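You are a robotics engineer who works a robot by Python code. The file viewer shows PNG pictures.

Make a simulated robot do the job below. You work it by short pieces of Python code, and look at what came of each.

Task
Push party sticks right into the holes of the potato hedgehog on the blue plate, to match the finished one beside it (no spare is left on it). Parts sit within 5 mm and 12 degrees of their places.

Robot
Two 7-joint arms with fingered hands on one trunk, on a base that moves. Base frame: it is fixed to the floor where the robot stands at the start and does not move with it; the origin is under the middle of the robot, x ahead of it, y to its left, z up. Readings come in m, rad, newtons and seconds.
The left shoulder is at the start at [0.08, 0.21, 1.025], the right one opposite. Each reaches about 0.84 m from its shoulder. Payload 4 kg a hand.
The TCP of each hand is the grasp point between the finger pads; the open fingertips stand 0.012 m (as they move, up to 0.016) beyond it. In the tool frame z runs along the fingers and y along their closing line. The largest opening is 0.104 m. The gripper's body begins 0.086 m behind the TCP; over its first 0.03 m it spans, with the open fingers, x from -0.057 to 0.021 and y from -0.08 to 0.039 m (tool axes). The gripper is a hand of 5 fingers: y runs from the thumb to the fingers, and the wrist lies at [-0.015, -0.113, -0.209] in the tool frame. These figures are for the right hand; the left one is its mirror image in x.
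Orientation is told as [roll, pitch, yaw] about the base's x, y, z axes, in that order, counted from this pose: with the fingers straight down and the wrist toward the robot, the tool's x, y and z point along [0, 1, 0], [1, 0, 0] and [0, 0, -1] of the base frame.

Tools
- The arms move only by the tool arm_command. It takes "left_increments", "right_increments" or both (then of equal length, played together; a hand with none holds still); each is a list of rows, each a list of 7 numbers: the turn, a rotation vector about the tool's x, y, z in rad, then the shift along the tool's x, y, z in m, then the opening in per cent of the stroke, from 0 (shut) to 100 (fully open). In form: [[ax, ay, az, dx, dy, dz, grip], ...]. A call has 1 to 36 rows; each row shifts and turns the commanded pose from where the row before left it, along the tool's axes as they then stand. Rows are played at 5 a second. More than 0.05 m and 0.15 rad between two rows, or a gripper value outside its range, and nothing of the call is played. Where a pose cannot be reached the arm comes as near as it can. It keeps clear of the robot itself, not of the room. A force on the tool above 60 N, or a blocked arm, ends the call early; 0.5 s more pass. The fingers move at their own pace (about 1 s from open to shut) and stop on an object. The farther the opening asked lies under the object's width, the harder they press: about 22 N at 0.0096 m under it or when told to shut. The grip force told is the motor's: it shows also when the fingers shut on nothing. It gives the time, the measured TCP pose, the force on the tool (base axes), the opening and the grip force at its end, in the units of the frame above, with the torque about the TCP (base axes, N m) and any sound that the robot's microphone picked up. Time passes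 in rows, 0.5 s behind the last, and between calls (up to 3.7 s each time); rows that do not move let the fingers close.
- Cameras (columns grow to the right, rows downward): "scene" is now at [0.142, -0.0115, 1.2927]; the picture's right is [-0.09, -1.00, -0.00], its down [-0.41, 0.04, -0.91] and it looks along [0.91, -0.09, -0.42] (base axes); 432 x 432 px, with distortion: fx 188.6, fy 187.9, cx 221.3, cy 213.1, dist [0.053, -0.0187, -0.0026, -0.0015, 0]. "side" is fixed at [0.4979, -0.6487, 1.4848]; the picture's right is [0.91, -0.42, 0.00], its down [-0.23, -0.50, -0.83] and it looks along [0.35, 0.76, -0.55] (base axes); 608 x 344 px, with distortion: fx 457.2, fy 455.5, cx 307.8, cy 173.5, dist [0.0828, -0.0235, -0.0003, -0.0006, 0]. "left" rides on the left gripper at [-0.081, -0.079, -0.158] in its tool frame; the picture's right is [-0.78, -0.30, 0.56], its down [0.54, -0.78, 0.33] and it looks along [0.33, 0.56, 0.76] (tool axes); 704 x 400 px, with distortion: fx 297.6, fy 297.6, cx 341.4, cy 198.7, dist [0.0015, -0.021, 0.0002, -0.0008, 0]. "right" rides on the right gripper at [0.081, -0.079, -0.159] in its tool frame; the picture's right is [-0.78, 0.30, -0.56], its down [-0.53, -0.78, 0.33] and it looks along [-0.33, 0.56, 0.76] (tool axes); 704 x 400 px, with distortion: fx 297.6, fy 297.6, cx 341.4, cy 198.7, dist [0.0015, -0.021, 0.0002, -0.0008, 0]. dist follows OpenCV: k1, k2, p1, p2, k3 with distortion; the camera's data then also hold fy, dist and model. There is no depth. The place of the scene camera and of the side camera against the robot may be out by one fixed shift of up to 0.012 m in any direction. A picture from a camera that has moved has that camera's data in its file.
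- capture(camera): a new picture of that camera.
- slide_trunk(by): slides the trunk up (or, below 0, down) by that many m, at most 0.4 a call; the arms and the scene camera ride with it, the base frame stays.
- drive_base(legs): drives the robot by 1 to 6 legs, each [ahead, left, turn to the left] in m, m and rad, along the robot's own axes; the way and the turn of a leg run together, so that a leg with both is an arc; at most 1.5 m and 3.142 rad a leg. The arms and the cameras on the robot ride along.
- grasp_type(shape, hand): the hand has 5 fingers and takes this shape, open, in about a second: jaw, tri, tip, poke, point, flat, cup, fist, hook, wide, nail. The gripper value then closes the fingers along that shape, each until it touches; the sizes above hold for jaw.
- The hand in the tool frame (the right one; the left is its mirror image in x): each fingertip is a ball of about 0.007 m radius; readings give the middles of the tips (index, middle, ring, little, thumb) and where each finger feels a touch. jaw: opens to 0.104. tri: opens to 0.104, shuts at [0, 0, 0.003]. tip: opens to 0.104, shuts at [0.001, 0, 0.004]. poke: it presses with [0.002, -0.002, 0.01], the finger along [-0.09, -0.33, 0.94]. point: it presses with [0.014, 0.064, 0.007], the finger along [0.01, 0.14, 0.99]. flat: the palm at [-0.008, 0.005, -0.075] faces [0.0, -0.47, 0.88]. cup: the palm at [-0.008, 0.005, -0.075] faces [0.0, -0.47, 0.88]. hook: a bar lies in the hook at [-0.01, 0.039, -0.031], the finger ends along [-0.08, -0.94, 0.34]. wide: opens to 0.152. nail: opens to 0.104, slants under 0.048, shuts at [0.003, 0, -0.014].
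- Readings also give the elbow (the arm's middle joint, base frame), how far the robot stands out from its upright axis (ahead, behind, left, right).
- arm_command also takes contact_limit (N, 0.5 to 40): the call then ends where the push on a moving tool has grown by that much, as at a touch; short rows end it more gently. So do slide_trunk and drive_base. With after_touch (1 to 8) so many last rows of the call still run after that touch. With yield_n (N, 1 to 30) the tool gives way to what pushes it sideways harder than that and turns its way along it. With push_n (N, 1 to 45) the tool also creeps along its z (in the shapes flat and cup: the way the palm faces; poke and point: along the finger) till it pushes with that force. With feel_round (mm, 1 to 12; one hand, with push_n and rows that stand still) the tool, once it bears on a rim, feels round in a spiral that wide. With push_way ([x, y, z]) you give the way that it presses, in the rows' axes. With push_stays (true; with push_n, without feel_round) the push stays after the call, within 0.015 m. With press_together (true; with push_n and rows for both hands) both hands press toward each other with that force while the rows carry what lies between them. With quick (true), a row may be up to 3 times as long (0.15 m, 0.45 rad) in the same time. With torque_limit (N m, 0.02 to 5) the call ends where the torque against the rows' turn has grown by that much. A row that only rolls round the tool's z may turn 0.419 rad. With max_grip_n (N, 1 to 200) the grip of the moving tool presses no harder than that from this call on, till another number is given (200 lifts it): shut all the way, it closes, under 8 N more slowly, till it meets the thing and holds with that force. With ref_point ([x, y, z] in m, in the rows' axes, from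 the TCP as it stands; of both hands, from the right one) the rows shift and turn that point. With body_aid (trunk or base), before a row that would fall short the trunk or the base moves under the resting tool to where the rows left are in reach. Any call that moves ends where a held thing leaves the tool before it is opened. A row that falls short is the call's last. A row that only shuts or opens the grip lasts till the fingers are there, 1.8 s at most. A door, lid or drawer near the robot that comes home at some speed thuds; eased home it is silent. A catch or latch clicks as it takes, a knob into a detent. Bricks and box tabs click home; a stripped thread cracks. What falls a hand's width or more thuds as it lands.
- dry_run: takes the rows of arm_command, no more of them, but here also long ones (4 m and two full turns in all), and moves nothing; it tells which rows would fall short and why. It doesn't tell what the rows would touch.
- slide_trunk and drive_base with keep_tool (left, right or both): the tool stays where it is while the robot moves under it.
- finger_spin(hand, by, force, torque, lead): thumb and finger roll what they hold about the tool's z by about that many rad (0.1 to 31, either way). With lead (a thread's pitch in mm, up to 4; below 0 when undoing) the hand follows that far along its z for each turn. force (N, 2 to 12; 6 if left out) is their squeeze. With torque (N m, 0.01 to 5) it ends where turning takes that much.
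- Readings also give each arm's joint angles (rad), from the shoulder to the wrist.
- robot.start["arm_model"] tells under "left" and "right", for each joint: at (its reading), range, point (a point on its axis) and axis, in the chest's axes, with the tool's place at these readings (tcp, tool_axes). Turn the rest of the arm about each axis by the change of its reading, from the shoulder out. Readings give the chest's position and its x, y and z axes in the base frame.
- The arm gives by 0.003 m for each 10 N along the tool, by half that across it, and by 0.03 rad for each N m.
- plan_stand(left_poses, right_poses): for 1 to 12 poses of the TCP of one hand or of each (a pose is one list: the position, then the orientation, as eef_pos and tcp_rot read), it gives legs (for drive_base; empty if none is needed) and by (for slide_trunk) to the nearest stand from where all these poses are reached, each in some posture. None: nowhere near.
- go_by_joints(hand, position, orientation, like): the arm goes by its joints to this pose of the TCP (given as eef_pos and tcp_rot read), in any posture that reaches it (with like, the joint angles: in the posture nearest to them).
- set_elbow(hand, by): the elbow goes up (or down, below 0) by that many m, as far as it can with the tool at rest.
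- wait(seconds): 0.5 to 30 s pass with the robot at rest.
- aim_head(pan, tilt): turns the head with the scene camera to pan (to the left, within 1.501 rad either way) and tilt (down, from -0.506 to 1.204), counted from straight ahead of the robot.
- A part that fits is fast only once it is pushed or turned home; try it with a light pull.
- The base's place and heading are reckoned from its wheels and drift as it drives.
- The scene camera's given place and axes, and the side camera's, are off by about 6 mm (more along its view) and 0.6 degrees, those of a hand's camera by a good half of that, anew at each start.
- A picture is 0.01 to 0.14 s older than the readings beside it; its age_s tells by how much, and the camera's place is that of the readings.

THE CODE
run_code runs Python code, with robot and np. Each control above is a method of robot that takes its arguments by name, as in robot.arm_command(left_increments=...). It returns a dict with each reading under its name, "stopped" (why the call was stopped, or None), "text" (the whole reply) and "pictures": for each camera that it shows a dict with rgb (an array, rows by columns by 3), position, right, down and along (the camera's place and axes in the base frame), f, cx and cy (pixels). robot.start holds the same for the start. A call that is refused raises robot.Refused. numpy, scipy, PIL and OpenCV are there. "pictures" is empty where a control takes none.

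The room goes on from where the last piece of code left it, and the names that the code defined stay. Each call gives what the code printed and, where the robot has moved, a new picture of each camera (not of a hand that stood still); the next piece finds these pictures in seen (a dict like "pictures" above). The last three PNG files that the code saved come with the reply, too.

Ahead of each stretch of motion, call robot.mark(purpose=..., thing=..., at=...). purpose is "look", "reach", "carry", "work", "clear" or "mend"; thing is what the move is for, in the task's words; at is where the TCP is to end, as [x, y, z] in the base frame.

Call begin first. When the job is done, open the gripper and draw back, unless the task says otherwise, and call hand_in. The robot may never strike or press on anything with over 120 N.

Request:
begin()

```text
The code runs in /workdir/runs/start0.
time: 0.0
left_eef_pos: [0.5754, 0.143, 1.1485]
left_tcp_rot: [0.001, 0.002, -0.001]
left_force: [0.6, 1.2, 0.1]
left_ft_torque: [0.01, -0.01, -0.02]
left_width: 0.1037
left_finger_force: 0.2
left_shape: jaw
left_fingertips: [[-0.0057, 0.0581, 0.0025], [0.011, 0.0589, 0.0041], [0.0285, 0.059, 0.0005], [0.0437, 0.0568, -0.0187], [-0.0008, -0.059, 0.0016]]
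left_joint angles: [-0.428, 1.862, 0.475, 0.997, -0.794, -2.016, -0.25]
left_elbow: [0.3376, 0.0757, 1.094]
right_eef_pos: [0.514, -0.2919, 1.0943]
right_tcp_rot: [0.002, 0.002, -0.002]
right_force: [-0.5, 0.1, -0.4]
right_ft_torque: [0.01, 0.04, 0.0]
right_width: 0.1035
right_finger_force: 0.1
right_shape: jaw
right_fingertips: [[0.0064, 0.0575, 0.0035], [-0.0106, 0.0589, 0.0042], [-0.028, 0.0589, 0.0002], [-0.0429, 0.0569, -0.0189], [-0.0002, -0.0593, 0.0015]]
right_joint angles: [0.766, 1.717, -0.571, 1.395, 1.119, -2.014, 0.394]
right_elbow: [0.2885, -0.4227, 1.0544]
trunk travel left (down, up): [-0.4, 0.44]
robot x, y, heading: [0.0012, 0.0007, -0.0]
stands out: [0.652, 0.27, 0.295, 0.5]
chest position: [0.0022, -0.0011, 1.0246]
chest axes: [[1.0, 0.0, -0.0031], [0.0, 1.0, 0.001], [0.0031, -0.001, 1.0]]
head pan, tilt: [-0.094, 0.426]
at 0 s; pictures: scene, right, left, side
```

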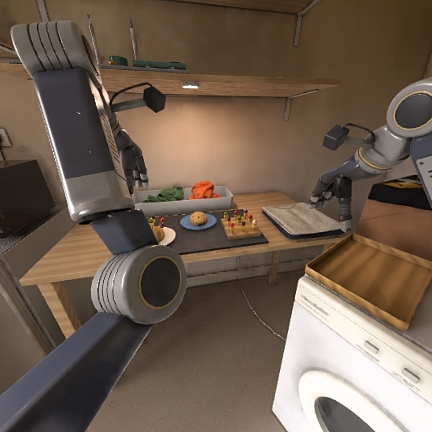

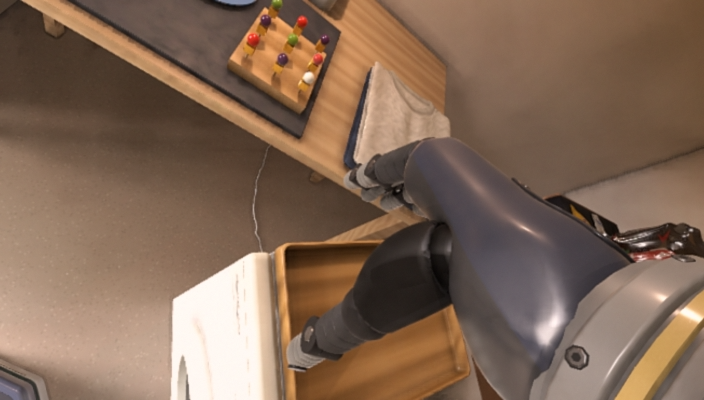

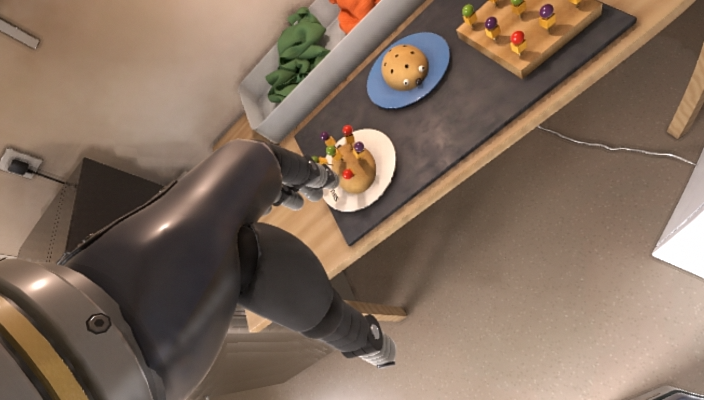

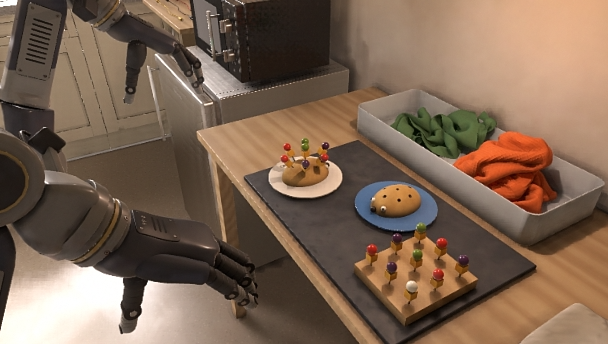

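```python
import numpy as np, cv2, os
from PIL import Image
print(robot.start.keys())
P=robot.start['pictures']
for k,v in P.items():
    print(k,{a:(b if a!='rgb' else b.shape) for a,b in v.items()})
def crop(p,box,s,name):
    im=Image.fromarray(p['rgb']).crop(box); im=im.resize((im.width*s,im.height*s),Image.BICUBIC); im.save(name)
crop(P['side'],(250,120,500,330),5,'a.png')
crop(P['left'],(290,0,620,230),4,'b.png')
crop(P['right'],(210,0,370,130),7,'c.png')
print(robot.start['arm_model'])
```

```text
dict_keys(['stopped', 'text', 'time', 'left_eef_pos', 'left_tcp_rot', 'left_force', 'left_ft_torque', 'left_width', 'left_finger_force', 'left_shape', 'left_fingertips', 'left_joint angles', 'left_elbow', 'right_eef_pos', 'right_tcp_rot', 'right_force', 'right_ft_torque', 'right_width', 'right_finger_force', 'right_shape', 'right_fingertips', 'right_joint angles', 'right_elbow', 'trunk travel left (down, up)', 'robot x, y, heading', 'stands out', 'chest position', 'chest axes', 'head pan, tilt', 'pictures', 'arm_model'])
scene {'position': array([ 0.142 , -0.0115,  1.2927]), 'right': array([-9.430e-02, -9.955e-01, -7.000e-04]), 'down': array([-0.4136,  0.0398, -0.9096]), 'along': array([ 0.9056, -0.0855, -0.4155]), 'f': 188.6, 'cx': 221.3, 'cy': 213.1, 'fy': 187.9, 'dist': array([ 0.053 , -0.0187, -0.0026, -0.0015,  0.    ]), 'model': 'radial', 'age_s': 0.09, 'rgb': (432, 432, 3)}
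right {'position': array([ 0.4366, -0.2107,  1.2533]), 'right': array([ 0.2958, -0.7771,  0.5556]), 'down': array([-0.7776, -0.5337, -0.3325]), 'along': array([ 0.5548, -0.3337, -0.7621]), 'f': 297.6, 'cx': 341.4, 'cy': 198.7, 'fy': 297.6, 'dist': array([ 0.0015, -0.021 ,  0.0002, -0.0008,  0.    ]), 'model': 'radial', 'age_s': 0.062, 'rgb': (400, 704, 3)}
left {'position': array([0.4979, 0.0606, 1.3077]), 'right': array([-0.2969, -0.7752, -0.5575]), 'down': array([-0.7775,  0.5352, -0.3301]), 'along': array([ 0.5543,  0.3355, -0.7616]), 'f': 297.6, 'cx': 341.4, 'cy': 198.7, 'fy': 297.6, 'dist': array([ 0.0015, -0.021 ,  0.0002, -0.0008,  0.    ]), 'model': 'radial', 'age_s': 0.064, 'rgb': (400, 704, 3)}
side {'position': array([ 0.4979, -0.6487,  1.4848]), 'right': array([ 0.907 , -0.4211,  0.    ]), 'down': array([-0.2327, -0.5012, -0.8335]), 'along': array([ 0.351 ,  0.756 , -0.5526]), 'f': 457.2, 'cx': 307.8, 'cy': 173.5, 'fy': 455.5, 'dist': array([ 0.0828, -0.0235, -0.0003, -0.0006,  0.    ]), 'model': 'radial', 'age_s': 0.077, 'rgb': (344, 608, 3)}
{'left': {'at': [-0.42778, 1.86157, 0.47508, 0.99711, -0.7943, -2.01586, -0.24906], 'range': [[-1.8675, 1.8675], [-1.15192, 2.16421], [-2.56563, 2.56563], [0.03491, 2.56563], [-2.86234, 2.86234], [-2.00713, 2.00713], [-3.00197, 3.00197]], 'point': [[0.0766, 0.2111, 0.0701], [0.0769, 0.211, 0.0001], [0.1552, 0.1753, 0.0262], [0.339, 0.0814, 0.07], [0.3656, 0.1152, 0.1581], [0.4544, 0.1608, 0.3361], [0.4968, 0.1607, 0.2804]], 'axis': [[-0.0031, 0.001, 1.0], [-0.4149, -0.9099, -0.0004], [-0.8708, 0.3972, -0.2897], [-0.4896, -0.7543, 0.4374], [-0.4351, -0.2234, -0.8722], [0.196, -0.969, 0.1505], [-0.6059, 0.001, 0.7956]], 'slides': [False, False, False, False, False, False, False], 'tcp': [0.5689, 0.1455, 0.1274], 'tool_axes':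 [[0.0001, 1.0, -0.0012], [1.0, -0.0001, 0.0051], [0.0051, -0.0012, -1.0]]}, 'right': {'at': [0.7662, 1.71775, -0.57037, 1.39504, 1.11893, -2.01463, 0.39497], 'range': [[-1.8675, 1.8675], [-1.15192, 2.16421], [-2.56563, 2.56563], [0.03491, 2.56563], [-2.86234, 2.86234], [-2.00713, 2.00713], [-3.00197, 3.00197]], 'point': [[0.0766, -0.2089, 0.0705], [0.0769, -0.209, 0.0005], [0.141, -0.2707, 0.014], [0.2849, -0.4242, 0.0287], [0.3106, -0.3756, 0.1099], [0.3928, -0.3046, 0.2826], [0.4352, -0.3046, 0.2269]], 'axis': [[0.0031, -0.001, -1.0], [-0.6934, -0.7206, -0.0014], [0.7123, -0.6858, 0.1494], [-0.6423, -0.5511, 0.5327], [0.4031, 0.3482, 0.8463], [0.306, -0.9228, 0.234], [0.6059, -0.0008, -0.7956]], 'slides': [False, False, False, False, False, False, False], 'tcp': [0.5073, -0.2898, 0.0739], 'tool_axes': [[0.0002, 1.0, -0.0009], [1.0, -0.0002, 0.0051], [0.0051, -0.0009, -1.0]]}}
at 0 s; pictures: a.png, b.png, c.png
```

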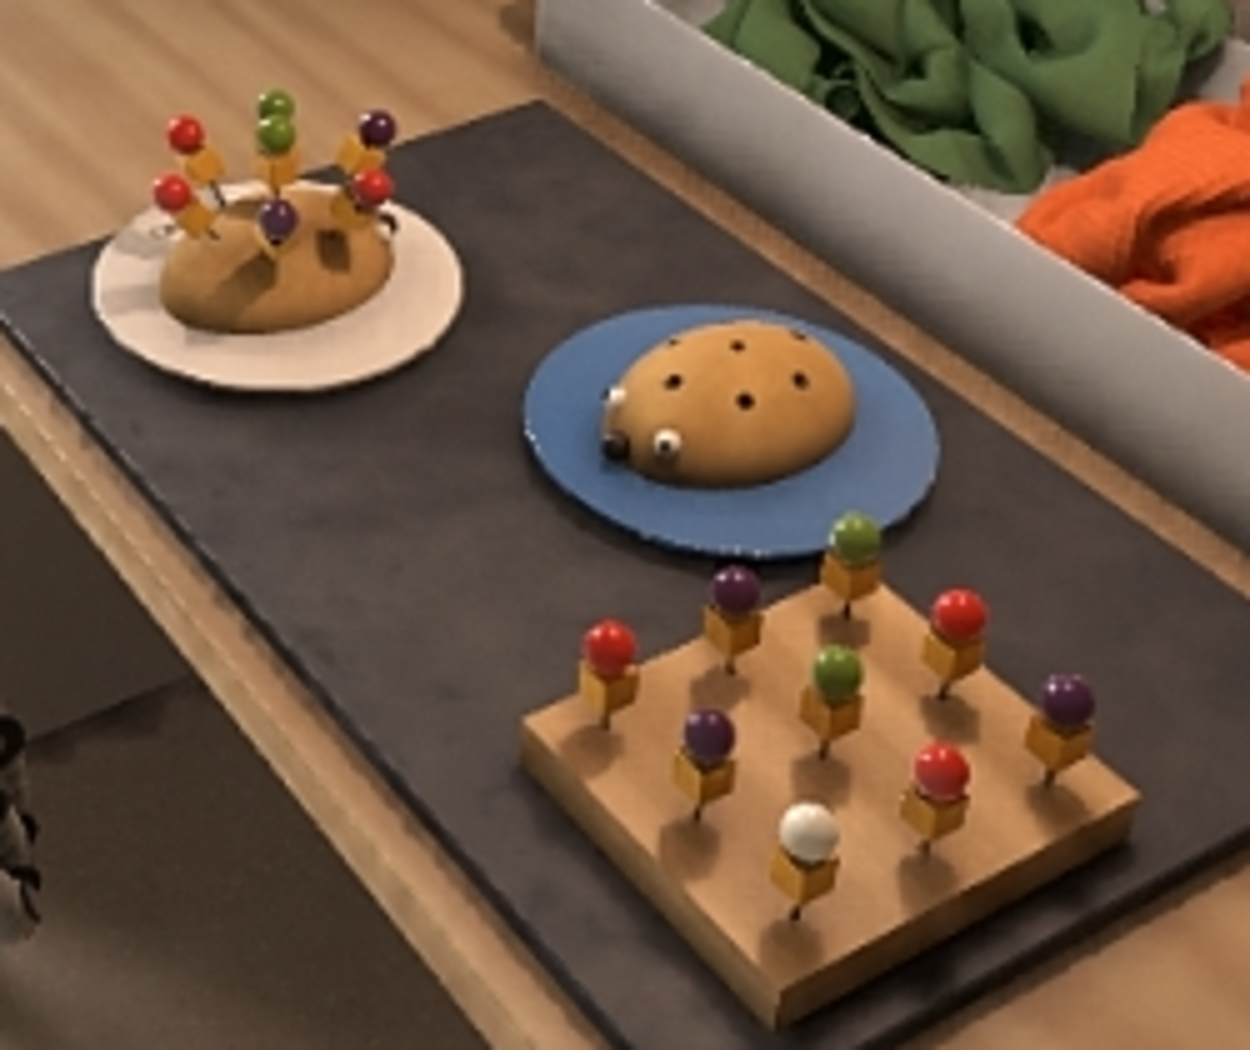

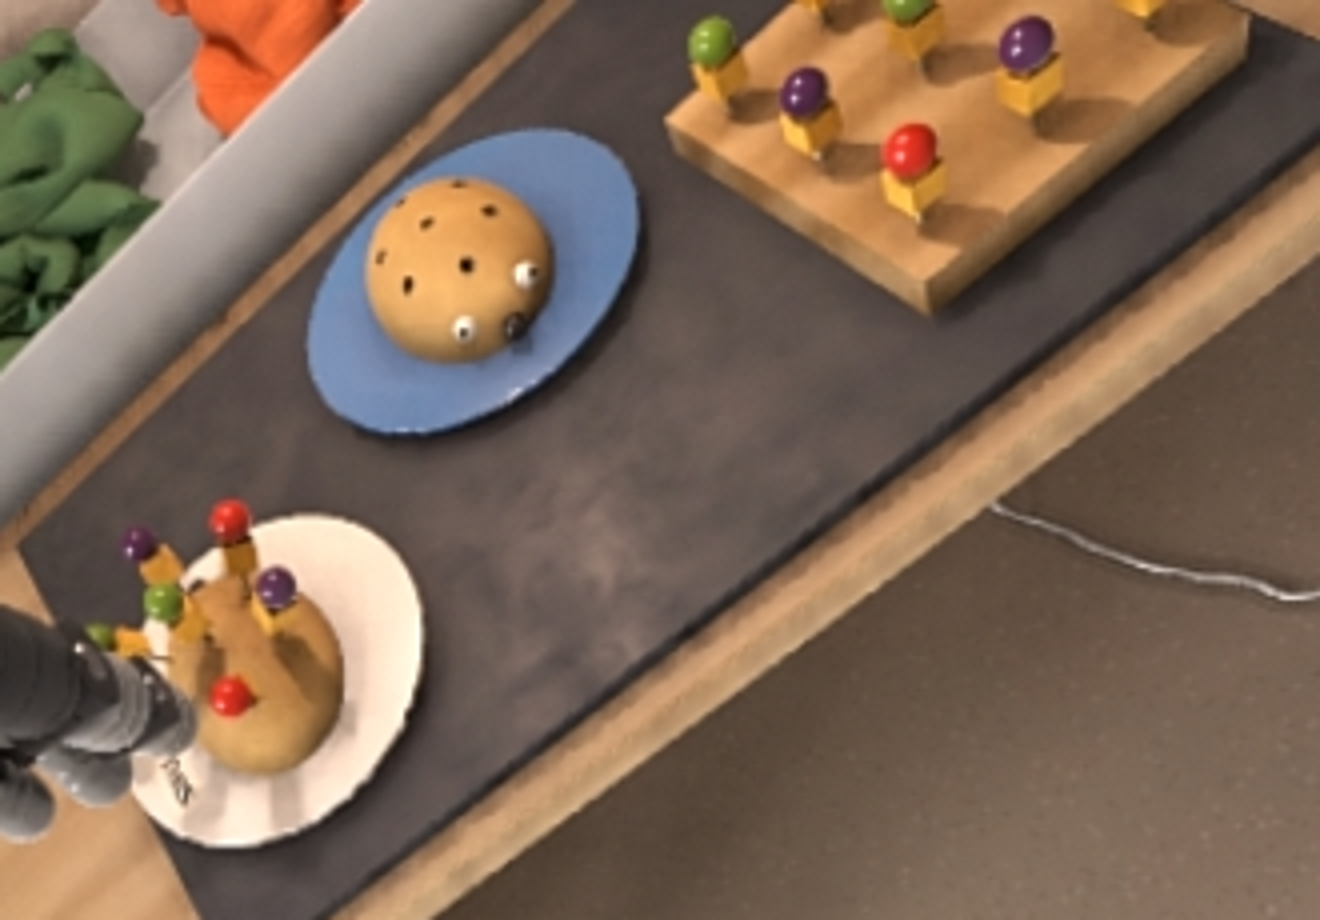

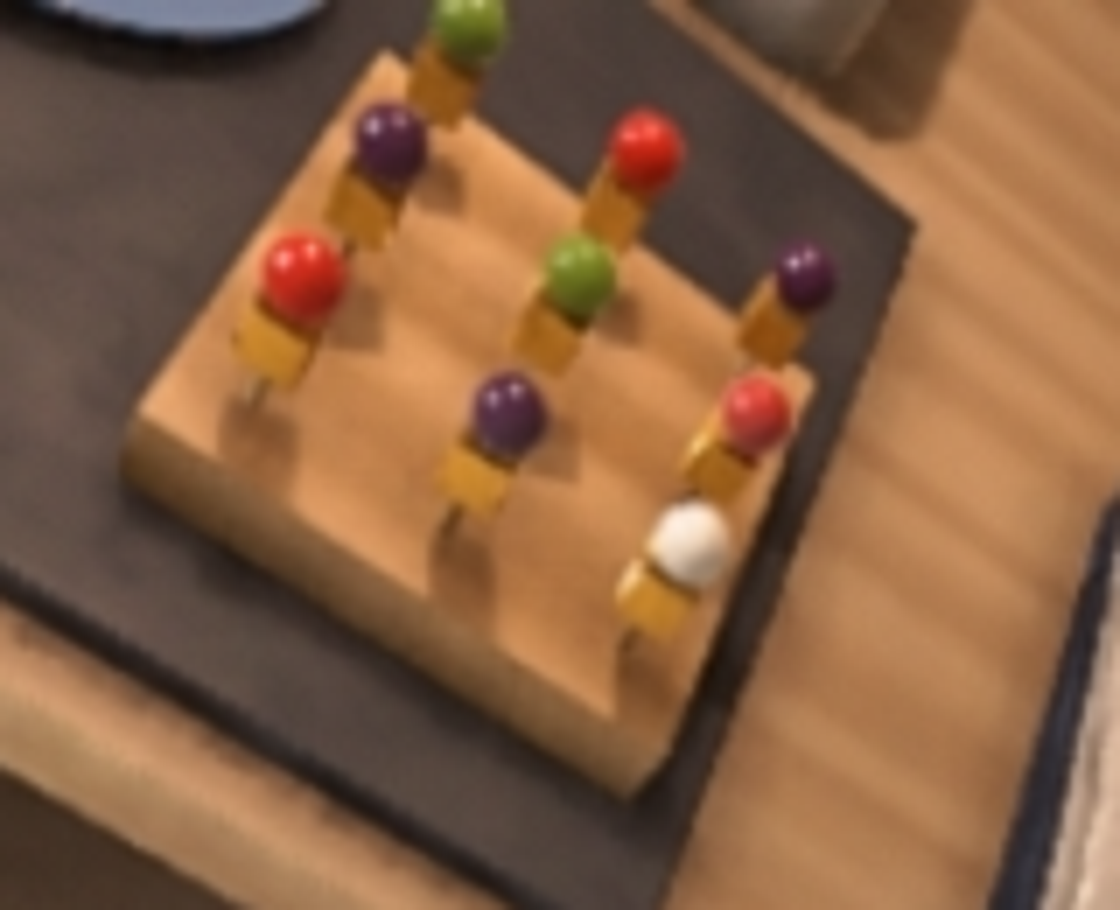

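```python
def Kof(p): return np.array([[p['f'],0,p['cx']],[0,p.get('fy',p['f']),p['cy']],[0,0,1.]])
def Rof(p):
    M=np.array([p['right'],p['down'],p['along']],float); u,s,vt=np.linalg.svd(M); return u@vt
def ray(p,uv):
    n=cv2.undistortPointsIter(np.array([[uv]],float),Kof(p),np.array(p['dist'],float),None,None,(3,50,1e-10))[0,0]
    d=Rof(p).T@np.array([n[0],n[1],1.]); return np.array(p['position'],float),d/np.linalg.norm(d)
def proj(p,X):
    X=np.atleast_2d(np.array(X,float)); Xc=(X-p['position'])@Rof(p).T
    return cv2.projectPoints(Xc,np.zeros(3),np.zeros(3),Kof(p),np.array(p['dist'],float))[0][:,0,:]
def tri(obs):
    A=np.zeros((3,3));b=np.zeros(3);rs=[ray(p,uv) for p,uv in obs]
    for o,d in rs:
        M=np.eye(3)-np.outer(d,d);A+=M;b+=M@o
    X=np.linalg.solve(A,b)
    return X,[round(float(np.linalg.norm(np.cross(X-o,d)))*1000,1) for o,d in rs]
def S(x,y): return (250+(x+.5)/5-.5,120+(y+.5)/5-.5)
def L(x,y): return (290+(x+.5)/4-.5,(y+.5)/4-.5)
def Rr(x,y): return (210+(x+.5)/7-.5,(y+.5)/7-.5)
sd,lf,rt=P['side'],P['left'],P['right']
np.set_printoptions(precision=4,suppress=True,linewidth=160)
B={'g1':[(sd,S(855,538)),(lf,L(711,42)),(rt,Rr(470,22))],
'p1':[(sd,S(736,589)),(lf,L(804,92)),(rt,Rr(391,143))],
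'r1':[(sd,S(610,646)),(lf,L(910,151)),(rt,Rr(304,277))],
'r2':[(sd,S(959,614)),(rt,Rr(646,151))],
'g2':[(sd,S(837,671)),(rt,Rr(581,276))],
'p2':[(sd,S(709,734)),(lf,L(1026,44)),(rt,Rr(510,413))],
'p3':[(sd,S(1068,699)),(rt,Rr(806,277))],
'r3':[(sd,S(941,771)),(rt,Rr(757,413))],
'w':[(sd,S(809,830)),(rt,Rr(690,543))],
'cornerFL':[(sd,S(522,722)),(lf,L(926,280)),(rt,Rr(138,408))],
'nose':[(sd,S(616,447)),(lf,L(515,326))],
'eyeL':[(sd,S(667,443)),(lf,L(526,273))],
'eyeR':[(sd,S(615,398)),(lf,L(463,329))],
'hA':[(sd,S(674,381)),(lf,L(466,265))],
'hB':[(sd,S(745,400)),(lf,L(489,211))],
'hC':[(sd,S(800,380)),(lf,L(459,184))],
'hD':[(sd,S(738,345)),(lf,L(427,222))],
'hE':[(sd,S(673,342)),(lf,L(407,285))],
'hG':[(sd,S(799,336)),(lf,L(400,202))],
'mR1':[(sd,S(373,186)),(lf,L(229,520))],
'mP1':[(sd,S(377,128)),(lf,L(138,545))],
'mP2':[(sd,S(278,218)),(lf,L(276,587))],
'mG1':[(sd,S(276,133)),(lf,L(163,602))],
'mG2':[(sd,S(276,108)),(lf,L(99,637))],
'mR2':[(sd,S(172,192)),(lf,L(229,696))],
}
for k,o in B.items(): print(k,*tri(o))
crop(P['scene'],(130,180,290,270),8,'a.png')
crop(P['side'],(262,130,352,205),12,'b.png')
```

```text
g1 [ 0.9857 -0.1126  0.8947] [6.1, 4.8, 5.6]
p1 [ 0.925  -0.1193  0.8952] [6.9, 5.0, 5.6]
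r1 [ 0.8647 -0.126   0.8953] [6.9, 5.0, 5.1]
r2 [ 1.0066 -0.158   0.8859] [2.7, 2.7]
g2 [ 0.9449 -0.165   0.886 ] [3.3, 3.3]
p2 [ 0.8734 -0.1786  0.8952] [6.3, 4.9, 5.2]
p3 [ 1.0121 -0.2115  0.8864] [3.0, 3.0]
r3 [ 0.9478 -0.2211  0.8865] [2.7, 2.7]
w [ 0.889  -0.2248  0.8861] [3.2, 3.2]
cornerFL [ 0.8384 -0.1109  0.8553] [6.3, 4.7, 5.8]
nose [0.9619 0.0161 0.8561] [4.9, 4.9]
eyeL [ 0.976  -0.0016  0.8662] [5.0, 5.0]
eyeR [0.9733 0.0367 0.8655] [5.1, 5.1]
hA [0.9912 0.0189 0.881 ] [5.2, 5.2]
hB [ 1.0125 -0.0048  0.8801] [5.1, 5.1]
hC [ 1.0433 -0.0024  0.8799] [4.9, 4.9]
hD [1.0258 0.0215 0.8886] [5.1, 5.1]
hE [1.0088 0.0463 0.8795] [5.0, 5.0]
hG [1.0622 0.025  0.8806] [5.0, 5.0]
mR1 [0.9195 0.1744 0.9138] [5.9, 5.9]
mP1 [0.9465 0.2234 0.9133] [5.9, 5.9]
mP2 [0.8665 0.1678 0.9139] [6.0, 6.0]
mG1 [0.888  0.216  0.9288] [6.0, 6.0]
mG2 [0.9085 0.2601 0.9155] [5.4, 5.4]
mR2 [0.8301 0.2088 0.9147] [6.0, 6.0]
at 0 s; pictures: a.png, b.png
```

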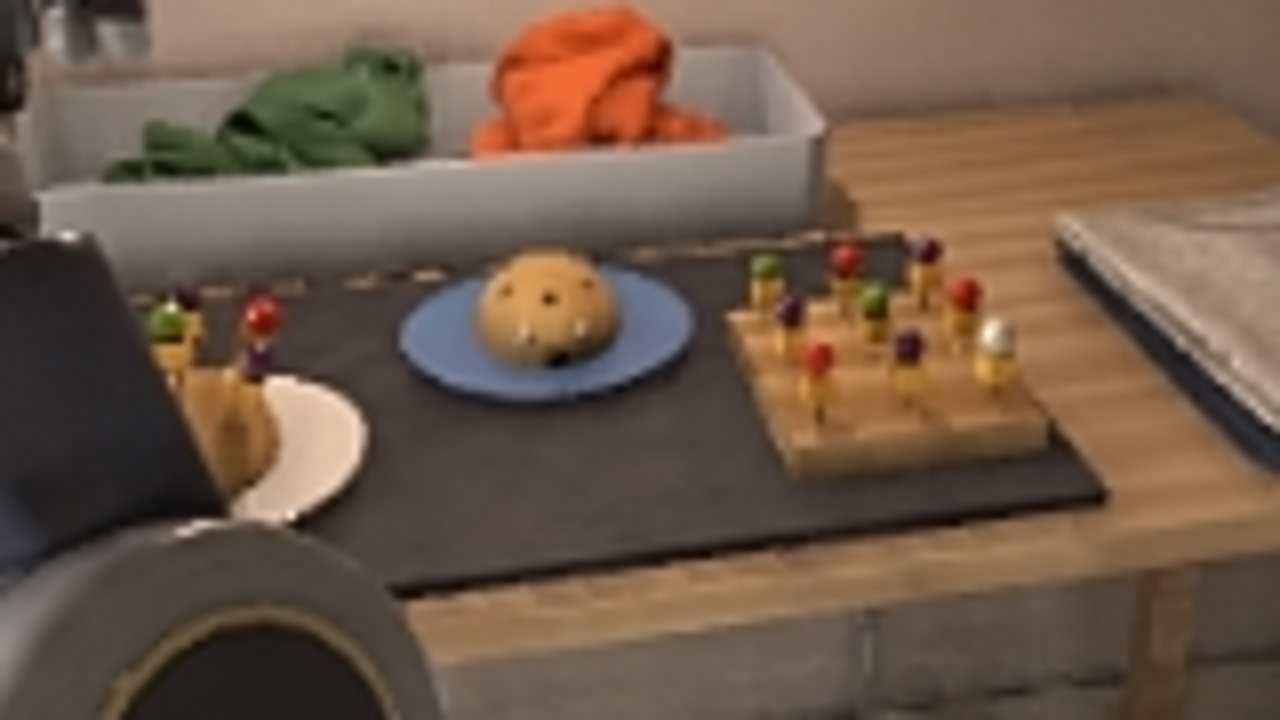

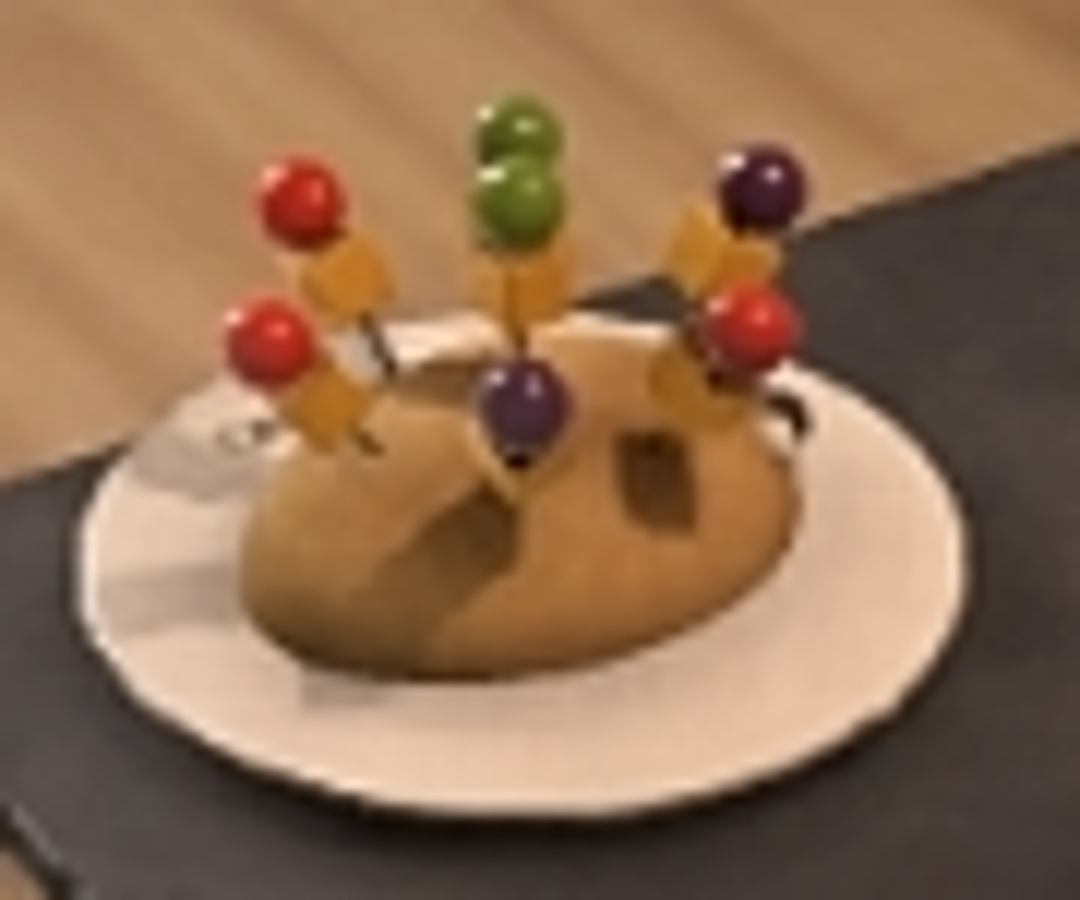

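```python
crop(P['scene'],(0,0,432,432),3,'a.png')
crop(P['right'],(0,0,704,400),2,'b.png')
crop(P['left'],(0,0,704,400),2,'c.png')
sc=P['scene']
print('wm top corner',tri([(sc,(297,279)),(rt,(173,300))]), tri([(sc,(299,277)),(rt,(255,252))]),tri([(lf,(654,253)),(rt,(173,300))]))
def onz(p,uv,z):
    o,d=ray(p,uv); return o+d*(z-o[2])/d[2]
print('wm floor',onz(sc,(272,410),0),onz(sc,(287,431),0), onz(lf,(654,253),0),onz(rt,(173,300),0))
print('table',onz(sc,(20,282),.83),onz(sc,(200,260),.83),onz(sc,(340,240),.83),onz(sd,(197,133),.83),onz(sd,(380,343),.83))
print('tray',tri([(sc,(306,265)),(rt,(278,244))]))
```

```text
wm top corner (array([ 0.4684, -0.2263,  0.9608]), [3.4, 3.4]) (array([ 0.5643, -0.2894,  0.8732]), [0.2, 0.2]) (array([ 0.5647, -0.2866,  0.0765]), [7.6, 7.6])
wm floor [ 0.5833 -0.3062  0.    ] [ 0.5065 -0.3512  0.    ] [ 0.5767 -0.3099  0.    ] [ 0.565  -0.2899  0.    ]
table [0.6774 0.584  0.83  ] [0.7281 0.0147 0.83  ] [ 0.8112 -0.6034  0.83  ] [0.7071 0.5842 0.83  ] [ 0.8082 -0.263   0.83  ]
tray (array([ 0.5712, -0.304 ,  0.9137]), [2.9, 2.9])
at 0 s; pictures: a.png, b.png, c.png
```

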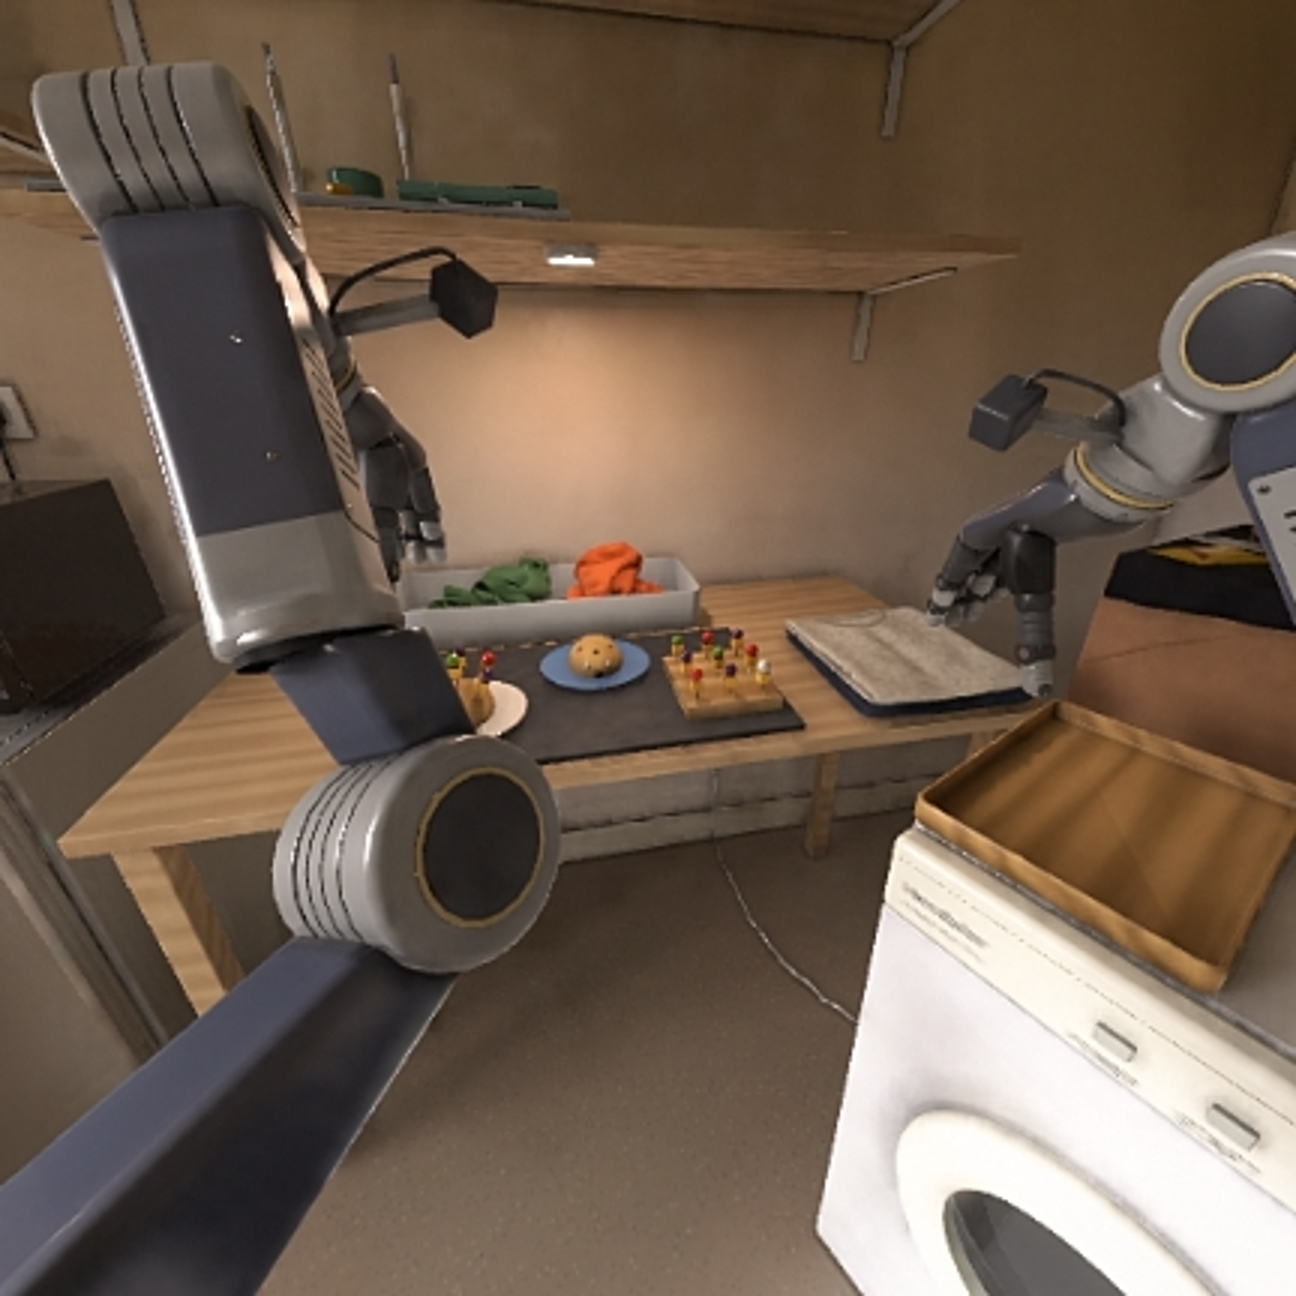

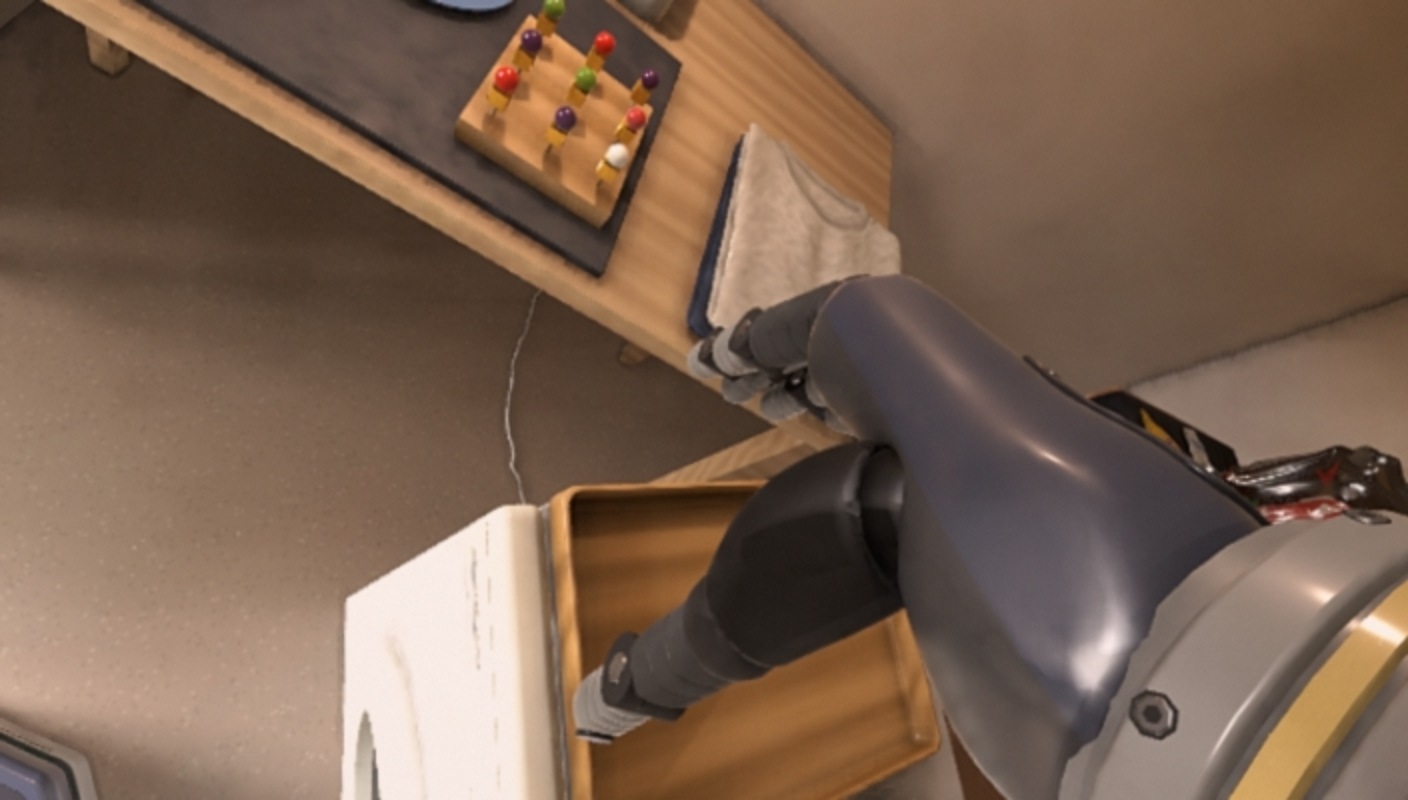

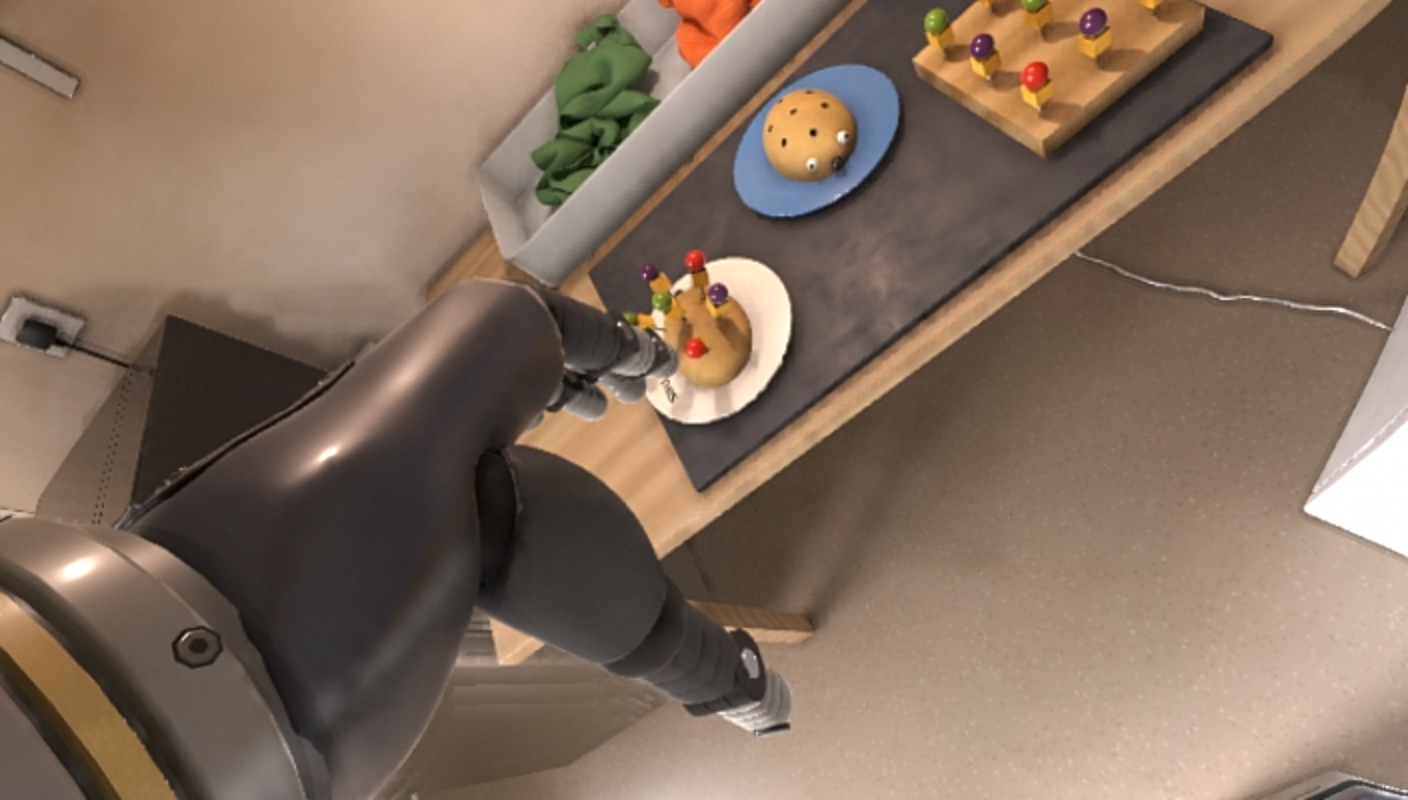

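```python
from scipy.spatial.transform import Rotation as Ro, Slerp
from scipy.optimize import least_squares
print('base corner',tri([(rt,(47,387)),(lf,(668,387))]),onz(rt,(47,387),.25),onz(lf,(668,387),.25),onz(rt,(30,368),.25))
print('bracket',onz(lf,(37,43),1.3))
R0=np.array([[0,1,0],[1,0,0],[0,0,-1.]]).T
def rpy2R(r): return Ro.from_euler('xyz',r).as_matrix()@R0
def R2rpy(R): return Ro.from_matrix(R@R0.T).as_euler('xyz')
AM=robot.start['arm_model']
def fk(side,q,full=False):
    m=AM[side];R=np.eye(3);t=np.zeros(3);pts=[]
    for i in range(7):
        p=np.array(m['point'][i]);a=np.array(m['axis'][i]);a=a/np.linalg.norm(a)
        pts.append(R@p+t)
        Ri=Ro.from_rotvec(a*(q[i]-m['at'][i])).as_matrix()
        t=t+R@(p-Ri@p);R=R@Ri
    out=(R@np.array(m['tcp'])+t,R@np.array(m['tool_axes']).T)
    return out+(np.array(pts),) if full else out
def ik(side,p,R,q0,w=0.02):
    rg=np.array(AM[side]['range']);mid=rg.mean(1);half=(rg[:,1]-rg[:,0])/2
    def f(q):
        a,b=fk(side,q)
        return np.r_[(a-p)*10,Ro.from_matrix(b@R.T).as_rotvec()*2,w*((q-mid)/half)**3]
    s=least_squares(f,np.clip(q0,rg[:,0]+1e-3,rg[:,1]-1e-3),bounds=(rg[:,0],rg[:,1]),max_nfev=60)
    return s.x,np.linalg.norm(s.fun[:6]),np.min(np.minimum(s.x-rg[:,0],rg[:,1]-s.x))
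def frame(zdir,yaw):
    # tool with z along zdir, got by the shortest tilt from the upright pose of that yaw
    z=np.array(zdir,float);z/=np.linalg.norm(z);d=np.array([0,0,-1.]);ax=np.cross(d,z);s=np.linalg.norm(ax)
    T=np.eye(3) if s<1e-9 else Ro.from_rotvec(ax/s*np.arctan2(s,d@z)).as_matrix()
    return T@rpy2R([0,0,yaw])
H={k:tri(B['h'+k])[0] for k in 'ABCDEG'}; H['F']=np.array([1.040,0.049,0.880])
def axis(az,t): return np.array([np.cos(az)*np.sin(t),np.sin(az)*np.sin(t),np.cos(t)])
d2r=np.pi/180
AX={'A':axis(185*d2r,.6),'G':axis(5*d2r,.6),'D':axis(0,0),'B':axis(252*d2r,.6),'C':axis(298*d2r,.6),'E':axis(118*d2r,.6),'F':axis(72*d2r,.6)}
q0=np.array(AM['right']['at'])
import time
t0=time.time()
for (bx,by,bh,tz) in [(0.45,0.12,0,1.2),(0.45,0.12,0,1.35),(0.5,0.15,-0.0,1.28)]:
    print(bx,by,bh,tz)
    Rc=Ro.from_euler('z',bh).as_matrix();c=np.array([bx,by,tz])
    for k in 'ABCDEFG':
        row=[]
        for yaw in (-30,0,30,60,90):
            q,e,m=ik('right',Rc.T@(H[k]+AX[k]*.05-c),Rc.T@frame(-AX[k],yaw*d2r),q0)
            row.append('%5.2f'%m if e<0.01 else '  -  ')
        print(k,*row)
print(time.time()-t0)
```

```text
base corner (array([ 0.2249, -0.1158, -0.032 ]), [6.9, 6.9]) [ 0.2659 -0.1358  0.25  ] [ 0.2878 -0.0793  0.25  ] [ 0.2876 -0.0829  0.25  ]
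bracket [-0.4028 -0.5439  1.3   ]
0.45 0.12 0 1.2
A  0.66  0.58  0.58  0.66  0.79
B  0.76  0.85  0.91  0.77  0.53
C  0.66  0.73  0.70  0.46   -  
D  0.33  0.69  0.82  0.82  0.60
E  0.24  0.31  0.52  0.64  0.65
F  0.23  0.41  0.54  0.54   -  
G   -    0.01   -     -     -  
0.45 0.12 0 1.35
A  0.71  0.44  0.45  1.02  0.96
B  1.09  1.20  1.01  0.75  0.39
C  0.82  0.79  0.47   -     -  
D  0.61  0.86  1.00  0.96  0.64
E  0.57  0.69  0.84  0.83  0.80
F   -    0.47  0.57  0.27   -  
G   -     -     -     -     -  
0.5 0.15 -0.0 1.28
A  0.36  0.64  0.64  0.68  0.60
B  0.76  0.86  0.77  0.67  0.50
C  0.77  0.83  0.74  0.53   -  
D  0.33  0.68  0.86  0.83  0.69
E  0.28  0.46  0.66  0.66  0.72
F  0.23  0.43  0.59  0.64  0.49
G  0.42  0.59  0.45   -     -  
24.579509019851685
at 0 s; pictures: none, as the robot has not moved
```

```python
def rod(a,t):
    K=np.array([[0,-a[2],a[1]],[a[2],0,-a[0]],[-a[1],a[0],0]]);return np.eye(3)+np.sin(t)*K+(1-np.cos(t))*K@K
MM={s:dict(P=np.array(AM[s]['point']),A=np.array(AM[s]['axis'])/np.linalg.norm(AM[s]['axis'],axis=1)[:,None],at=np.array(AM[s]['at']),rg=np.array(AM[s]['range']),tcp=np.array(AM[s]['tcp']),ta=np.array(AM[s]['tool_axes']).T) for s in AM}
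def fkj(side,q):
    m=MM[side];R=np.eye(3);t=np.zeros(3);pts=np.zeros((7,3));ax=np.zeros((7,3))
    for i in range(7):
        p=m['P'][i];a=m['A'][i];pts[i]=R@p+t;ax[i]=R@a
        Ri=rod(a,q[i]-m['at'][i]);t=t+R@(p-Ri@p);R=R@Ri
    p=R@m['tcp']+t
    return p,R@m['ta'],np.r_[np.cross(ax,p-pts).T,ax.T],pts
def ik(side,p,R,q0,n=60):
    rg=MM[side]['rg'];mid=rg.mean(1);half=(rg[:,1]-rg[:,0])/2;q=np.array(q0,float)
    for it in range(n):
        a,b,J,pts=fkj(side,q);e=np.r_[(p-a)*3,cv2.Rodrigues(R@b.T)[0][:,0]];J=J.copy();J[:3]*=3
        Ji=J.T@np.linalg.inv(J@J.T+1e-3*np.eye(6));g=-((q-mid)/half)**3*0.25*(it<n-8)
        dq=Ji@e+(np.eye(7)-Ji@J)@g;dq*=min(1,0.4/np.abs(dq).max());q=np.clip(q+dq,rg[:,0],rg[:,1])
    return q,np.linalg.norm(e),np.min(np.minimum(q-rg[:,0],rg[:,1]-q)),pts
ST={k:tri(B[k])[0] for k in ['g1','p1','r1','r2','g2','p2','p3','r3','w']}
t0=time.time()
for (bx,by,bh,tz) in [(0.5,0.12,0,1.2),(0.5,0.12,0,1.27),(0.54,0.12,0,1.2),(0.54,0.12,0,1.27),(0.54,0.12,0,1.34),(0.54,0.2,0,1.27)]:
    Rc=Ro.from_euler('z',bh).as_matrix();c=np.array([bx,by,tz]);row=[]
    for k in 'ABCDEFG':
        r=[ik('right',Rc.T@(H[k]+AX[k]*dd-c),Rc.T@frame(-AX[k],6*d2r),q0) for dd in(.025,.07)]
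        row.append(k+('%5.2f'%min(x[2] for x in r) if max(x[1] for x in r)<0.01 else '  -  '))
    for k in ['r1','p2','r3','r2','g1']:
        r=[ik('right',Rc.T@(ST[k]+[0,0,dd]-c),Rc.T@rpy2R([0,0,6*d2r]),q0) for dd in(-.02,.06)]
        row.append(k+('%5.2f'%min(x[2] for x in r) if max(x[1] for x in r)<0.01 else '  -  '))
    print(bx,by,bh,tz,*row)
poses=[list(H[k]+AX[k]*.06)+list(R2rpy(frame(-AX[k],6*d2r))) for k in 'ABCDEFG']+[list(ST[k])+[0,0,.1] for k in ['r1','p2','r3','r2']]
print(robot.plan_stand(right_poses=[[float(x) for x in p] for p in poses]))
print(time.time()-t0)
```

```text
code5:17: RuntimeWarning: divide by zero encountered in scalar divide
  dq=Ji@e+(np.eye(7)-Ji@J)@g;dq*=min(1,0.4/np.abs(dq).max());q=np.clip(q+dq,rg[:,0],rg[:,1])
0.5 0.12 0 1.2 A 0.36 B 0.66 C 0.68 D 0.55 E 0.24 F 0.23 G 0.37 r1 0.20 p2 0.12 r3 0.36 r2 0.57 g1 0.54
0.5 0.12 0 1.27 A 0.26 B 0.80 C 0.74 D 0.57 E 0.48 F 0.31 G 0.48 r1 0.27 p2 0.34 r3 0.44 r2 0.58 g1 0.52
0.54 0.12 0 1.2 A 0.27 B 0.53 C 0.67 D 0.50 E 0.11 F 0.21 G 0.36 r1 0.04 p2 0.01 r3 0.22 r2 0.49 g1 0.47
0.54 0.12 0 1.27 A 0.09 B 0.67 C 0.69 D 0.50 E 0.42 F 0.25 G 0.45 r1 0.11 p2 0.29 r3 0.38 r2 0.50 g1 0.41
0.54 0.12 0 1.34 A 0.00 B 0.86 C 0.76 D 0.70 E 0.58 F 0.34 G 0.56 r1 0.00 p2 0.44 r3 0.60 r2 0.71 g1 0.47
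0.54 0.2 0 1.27 A 0.00 B 0.62 C 0.62 D 0.52 E 0.63 F 0.26 G 0.45 r1 0.26 p2 0.20 r3 0.34 r2 0.48 g1 0.43
{'stopped': None, 'text': 'legs: [[0.6, 0.225, 0.0]]\nby: 0.2', 'legs': [[0.6, 0.225, 0.0]], 'by': 0.2, 'pictures': {}}
6.856108665466309
at 0 s; pictures: scene, side
```

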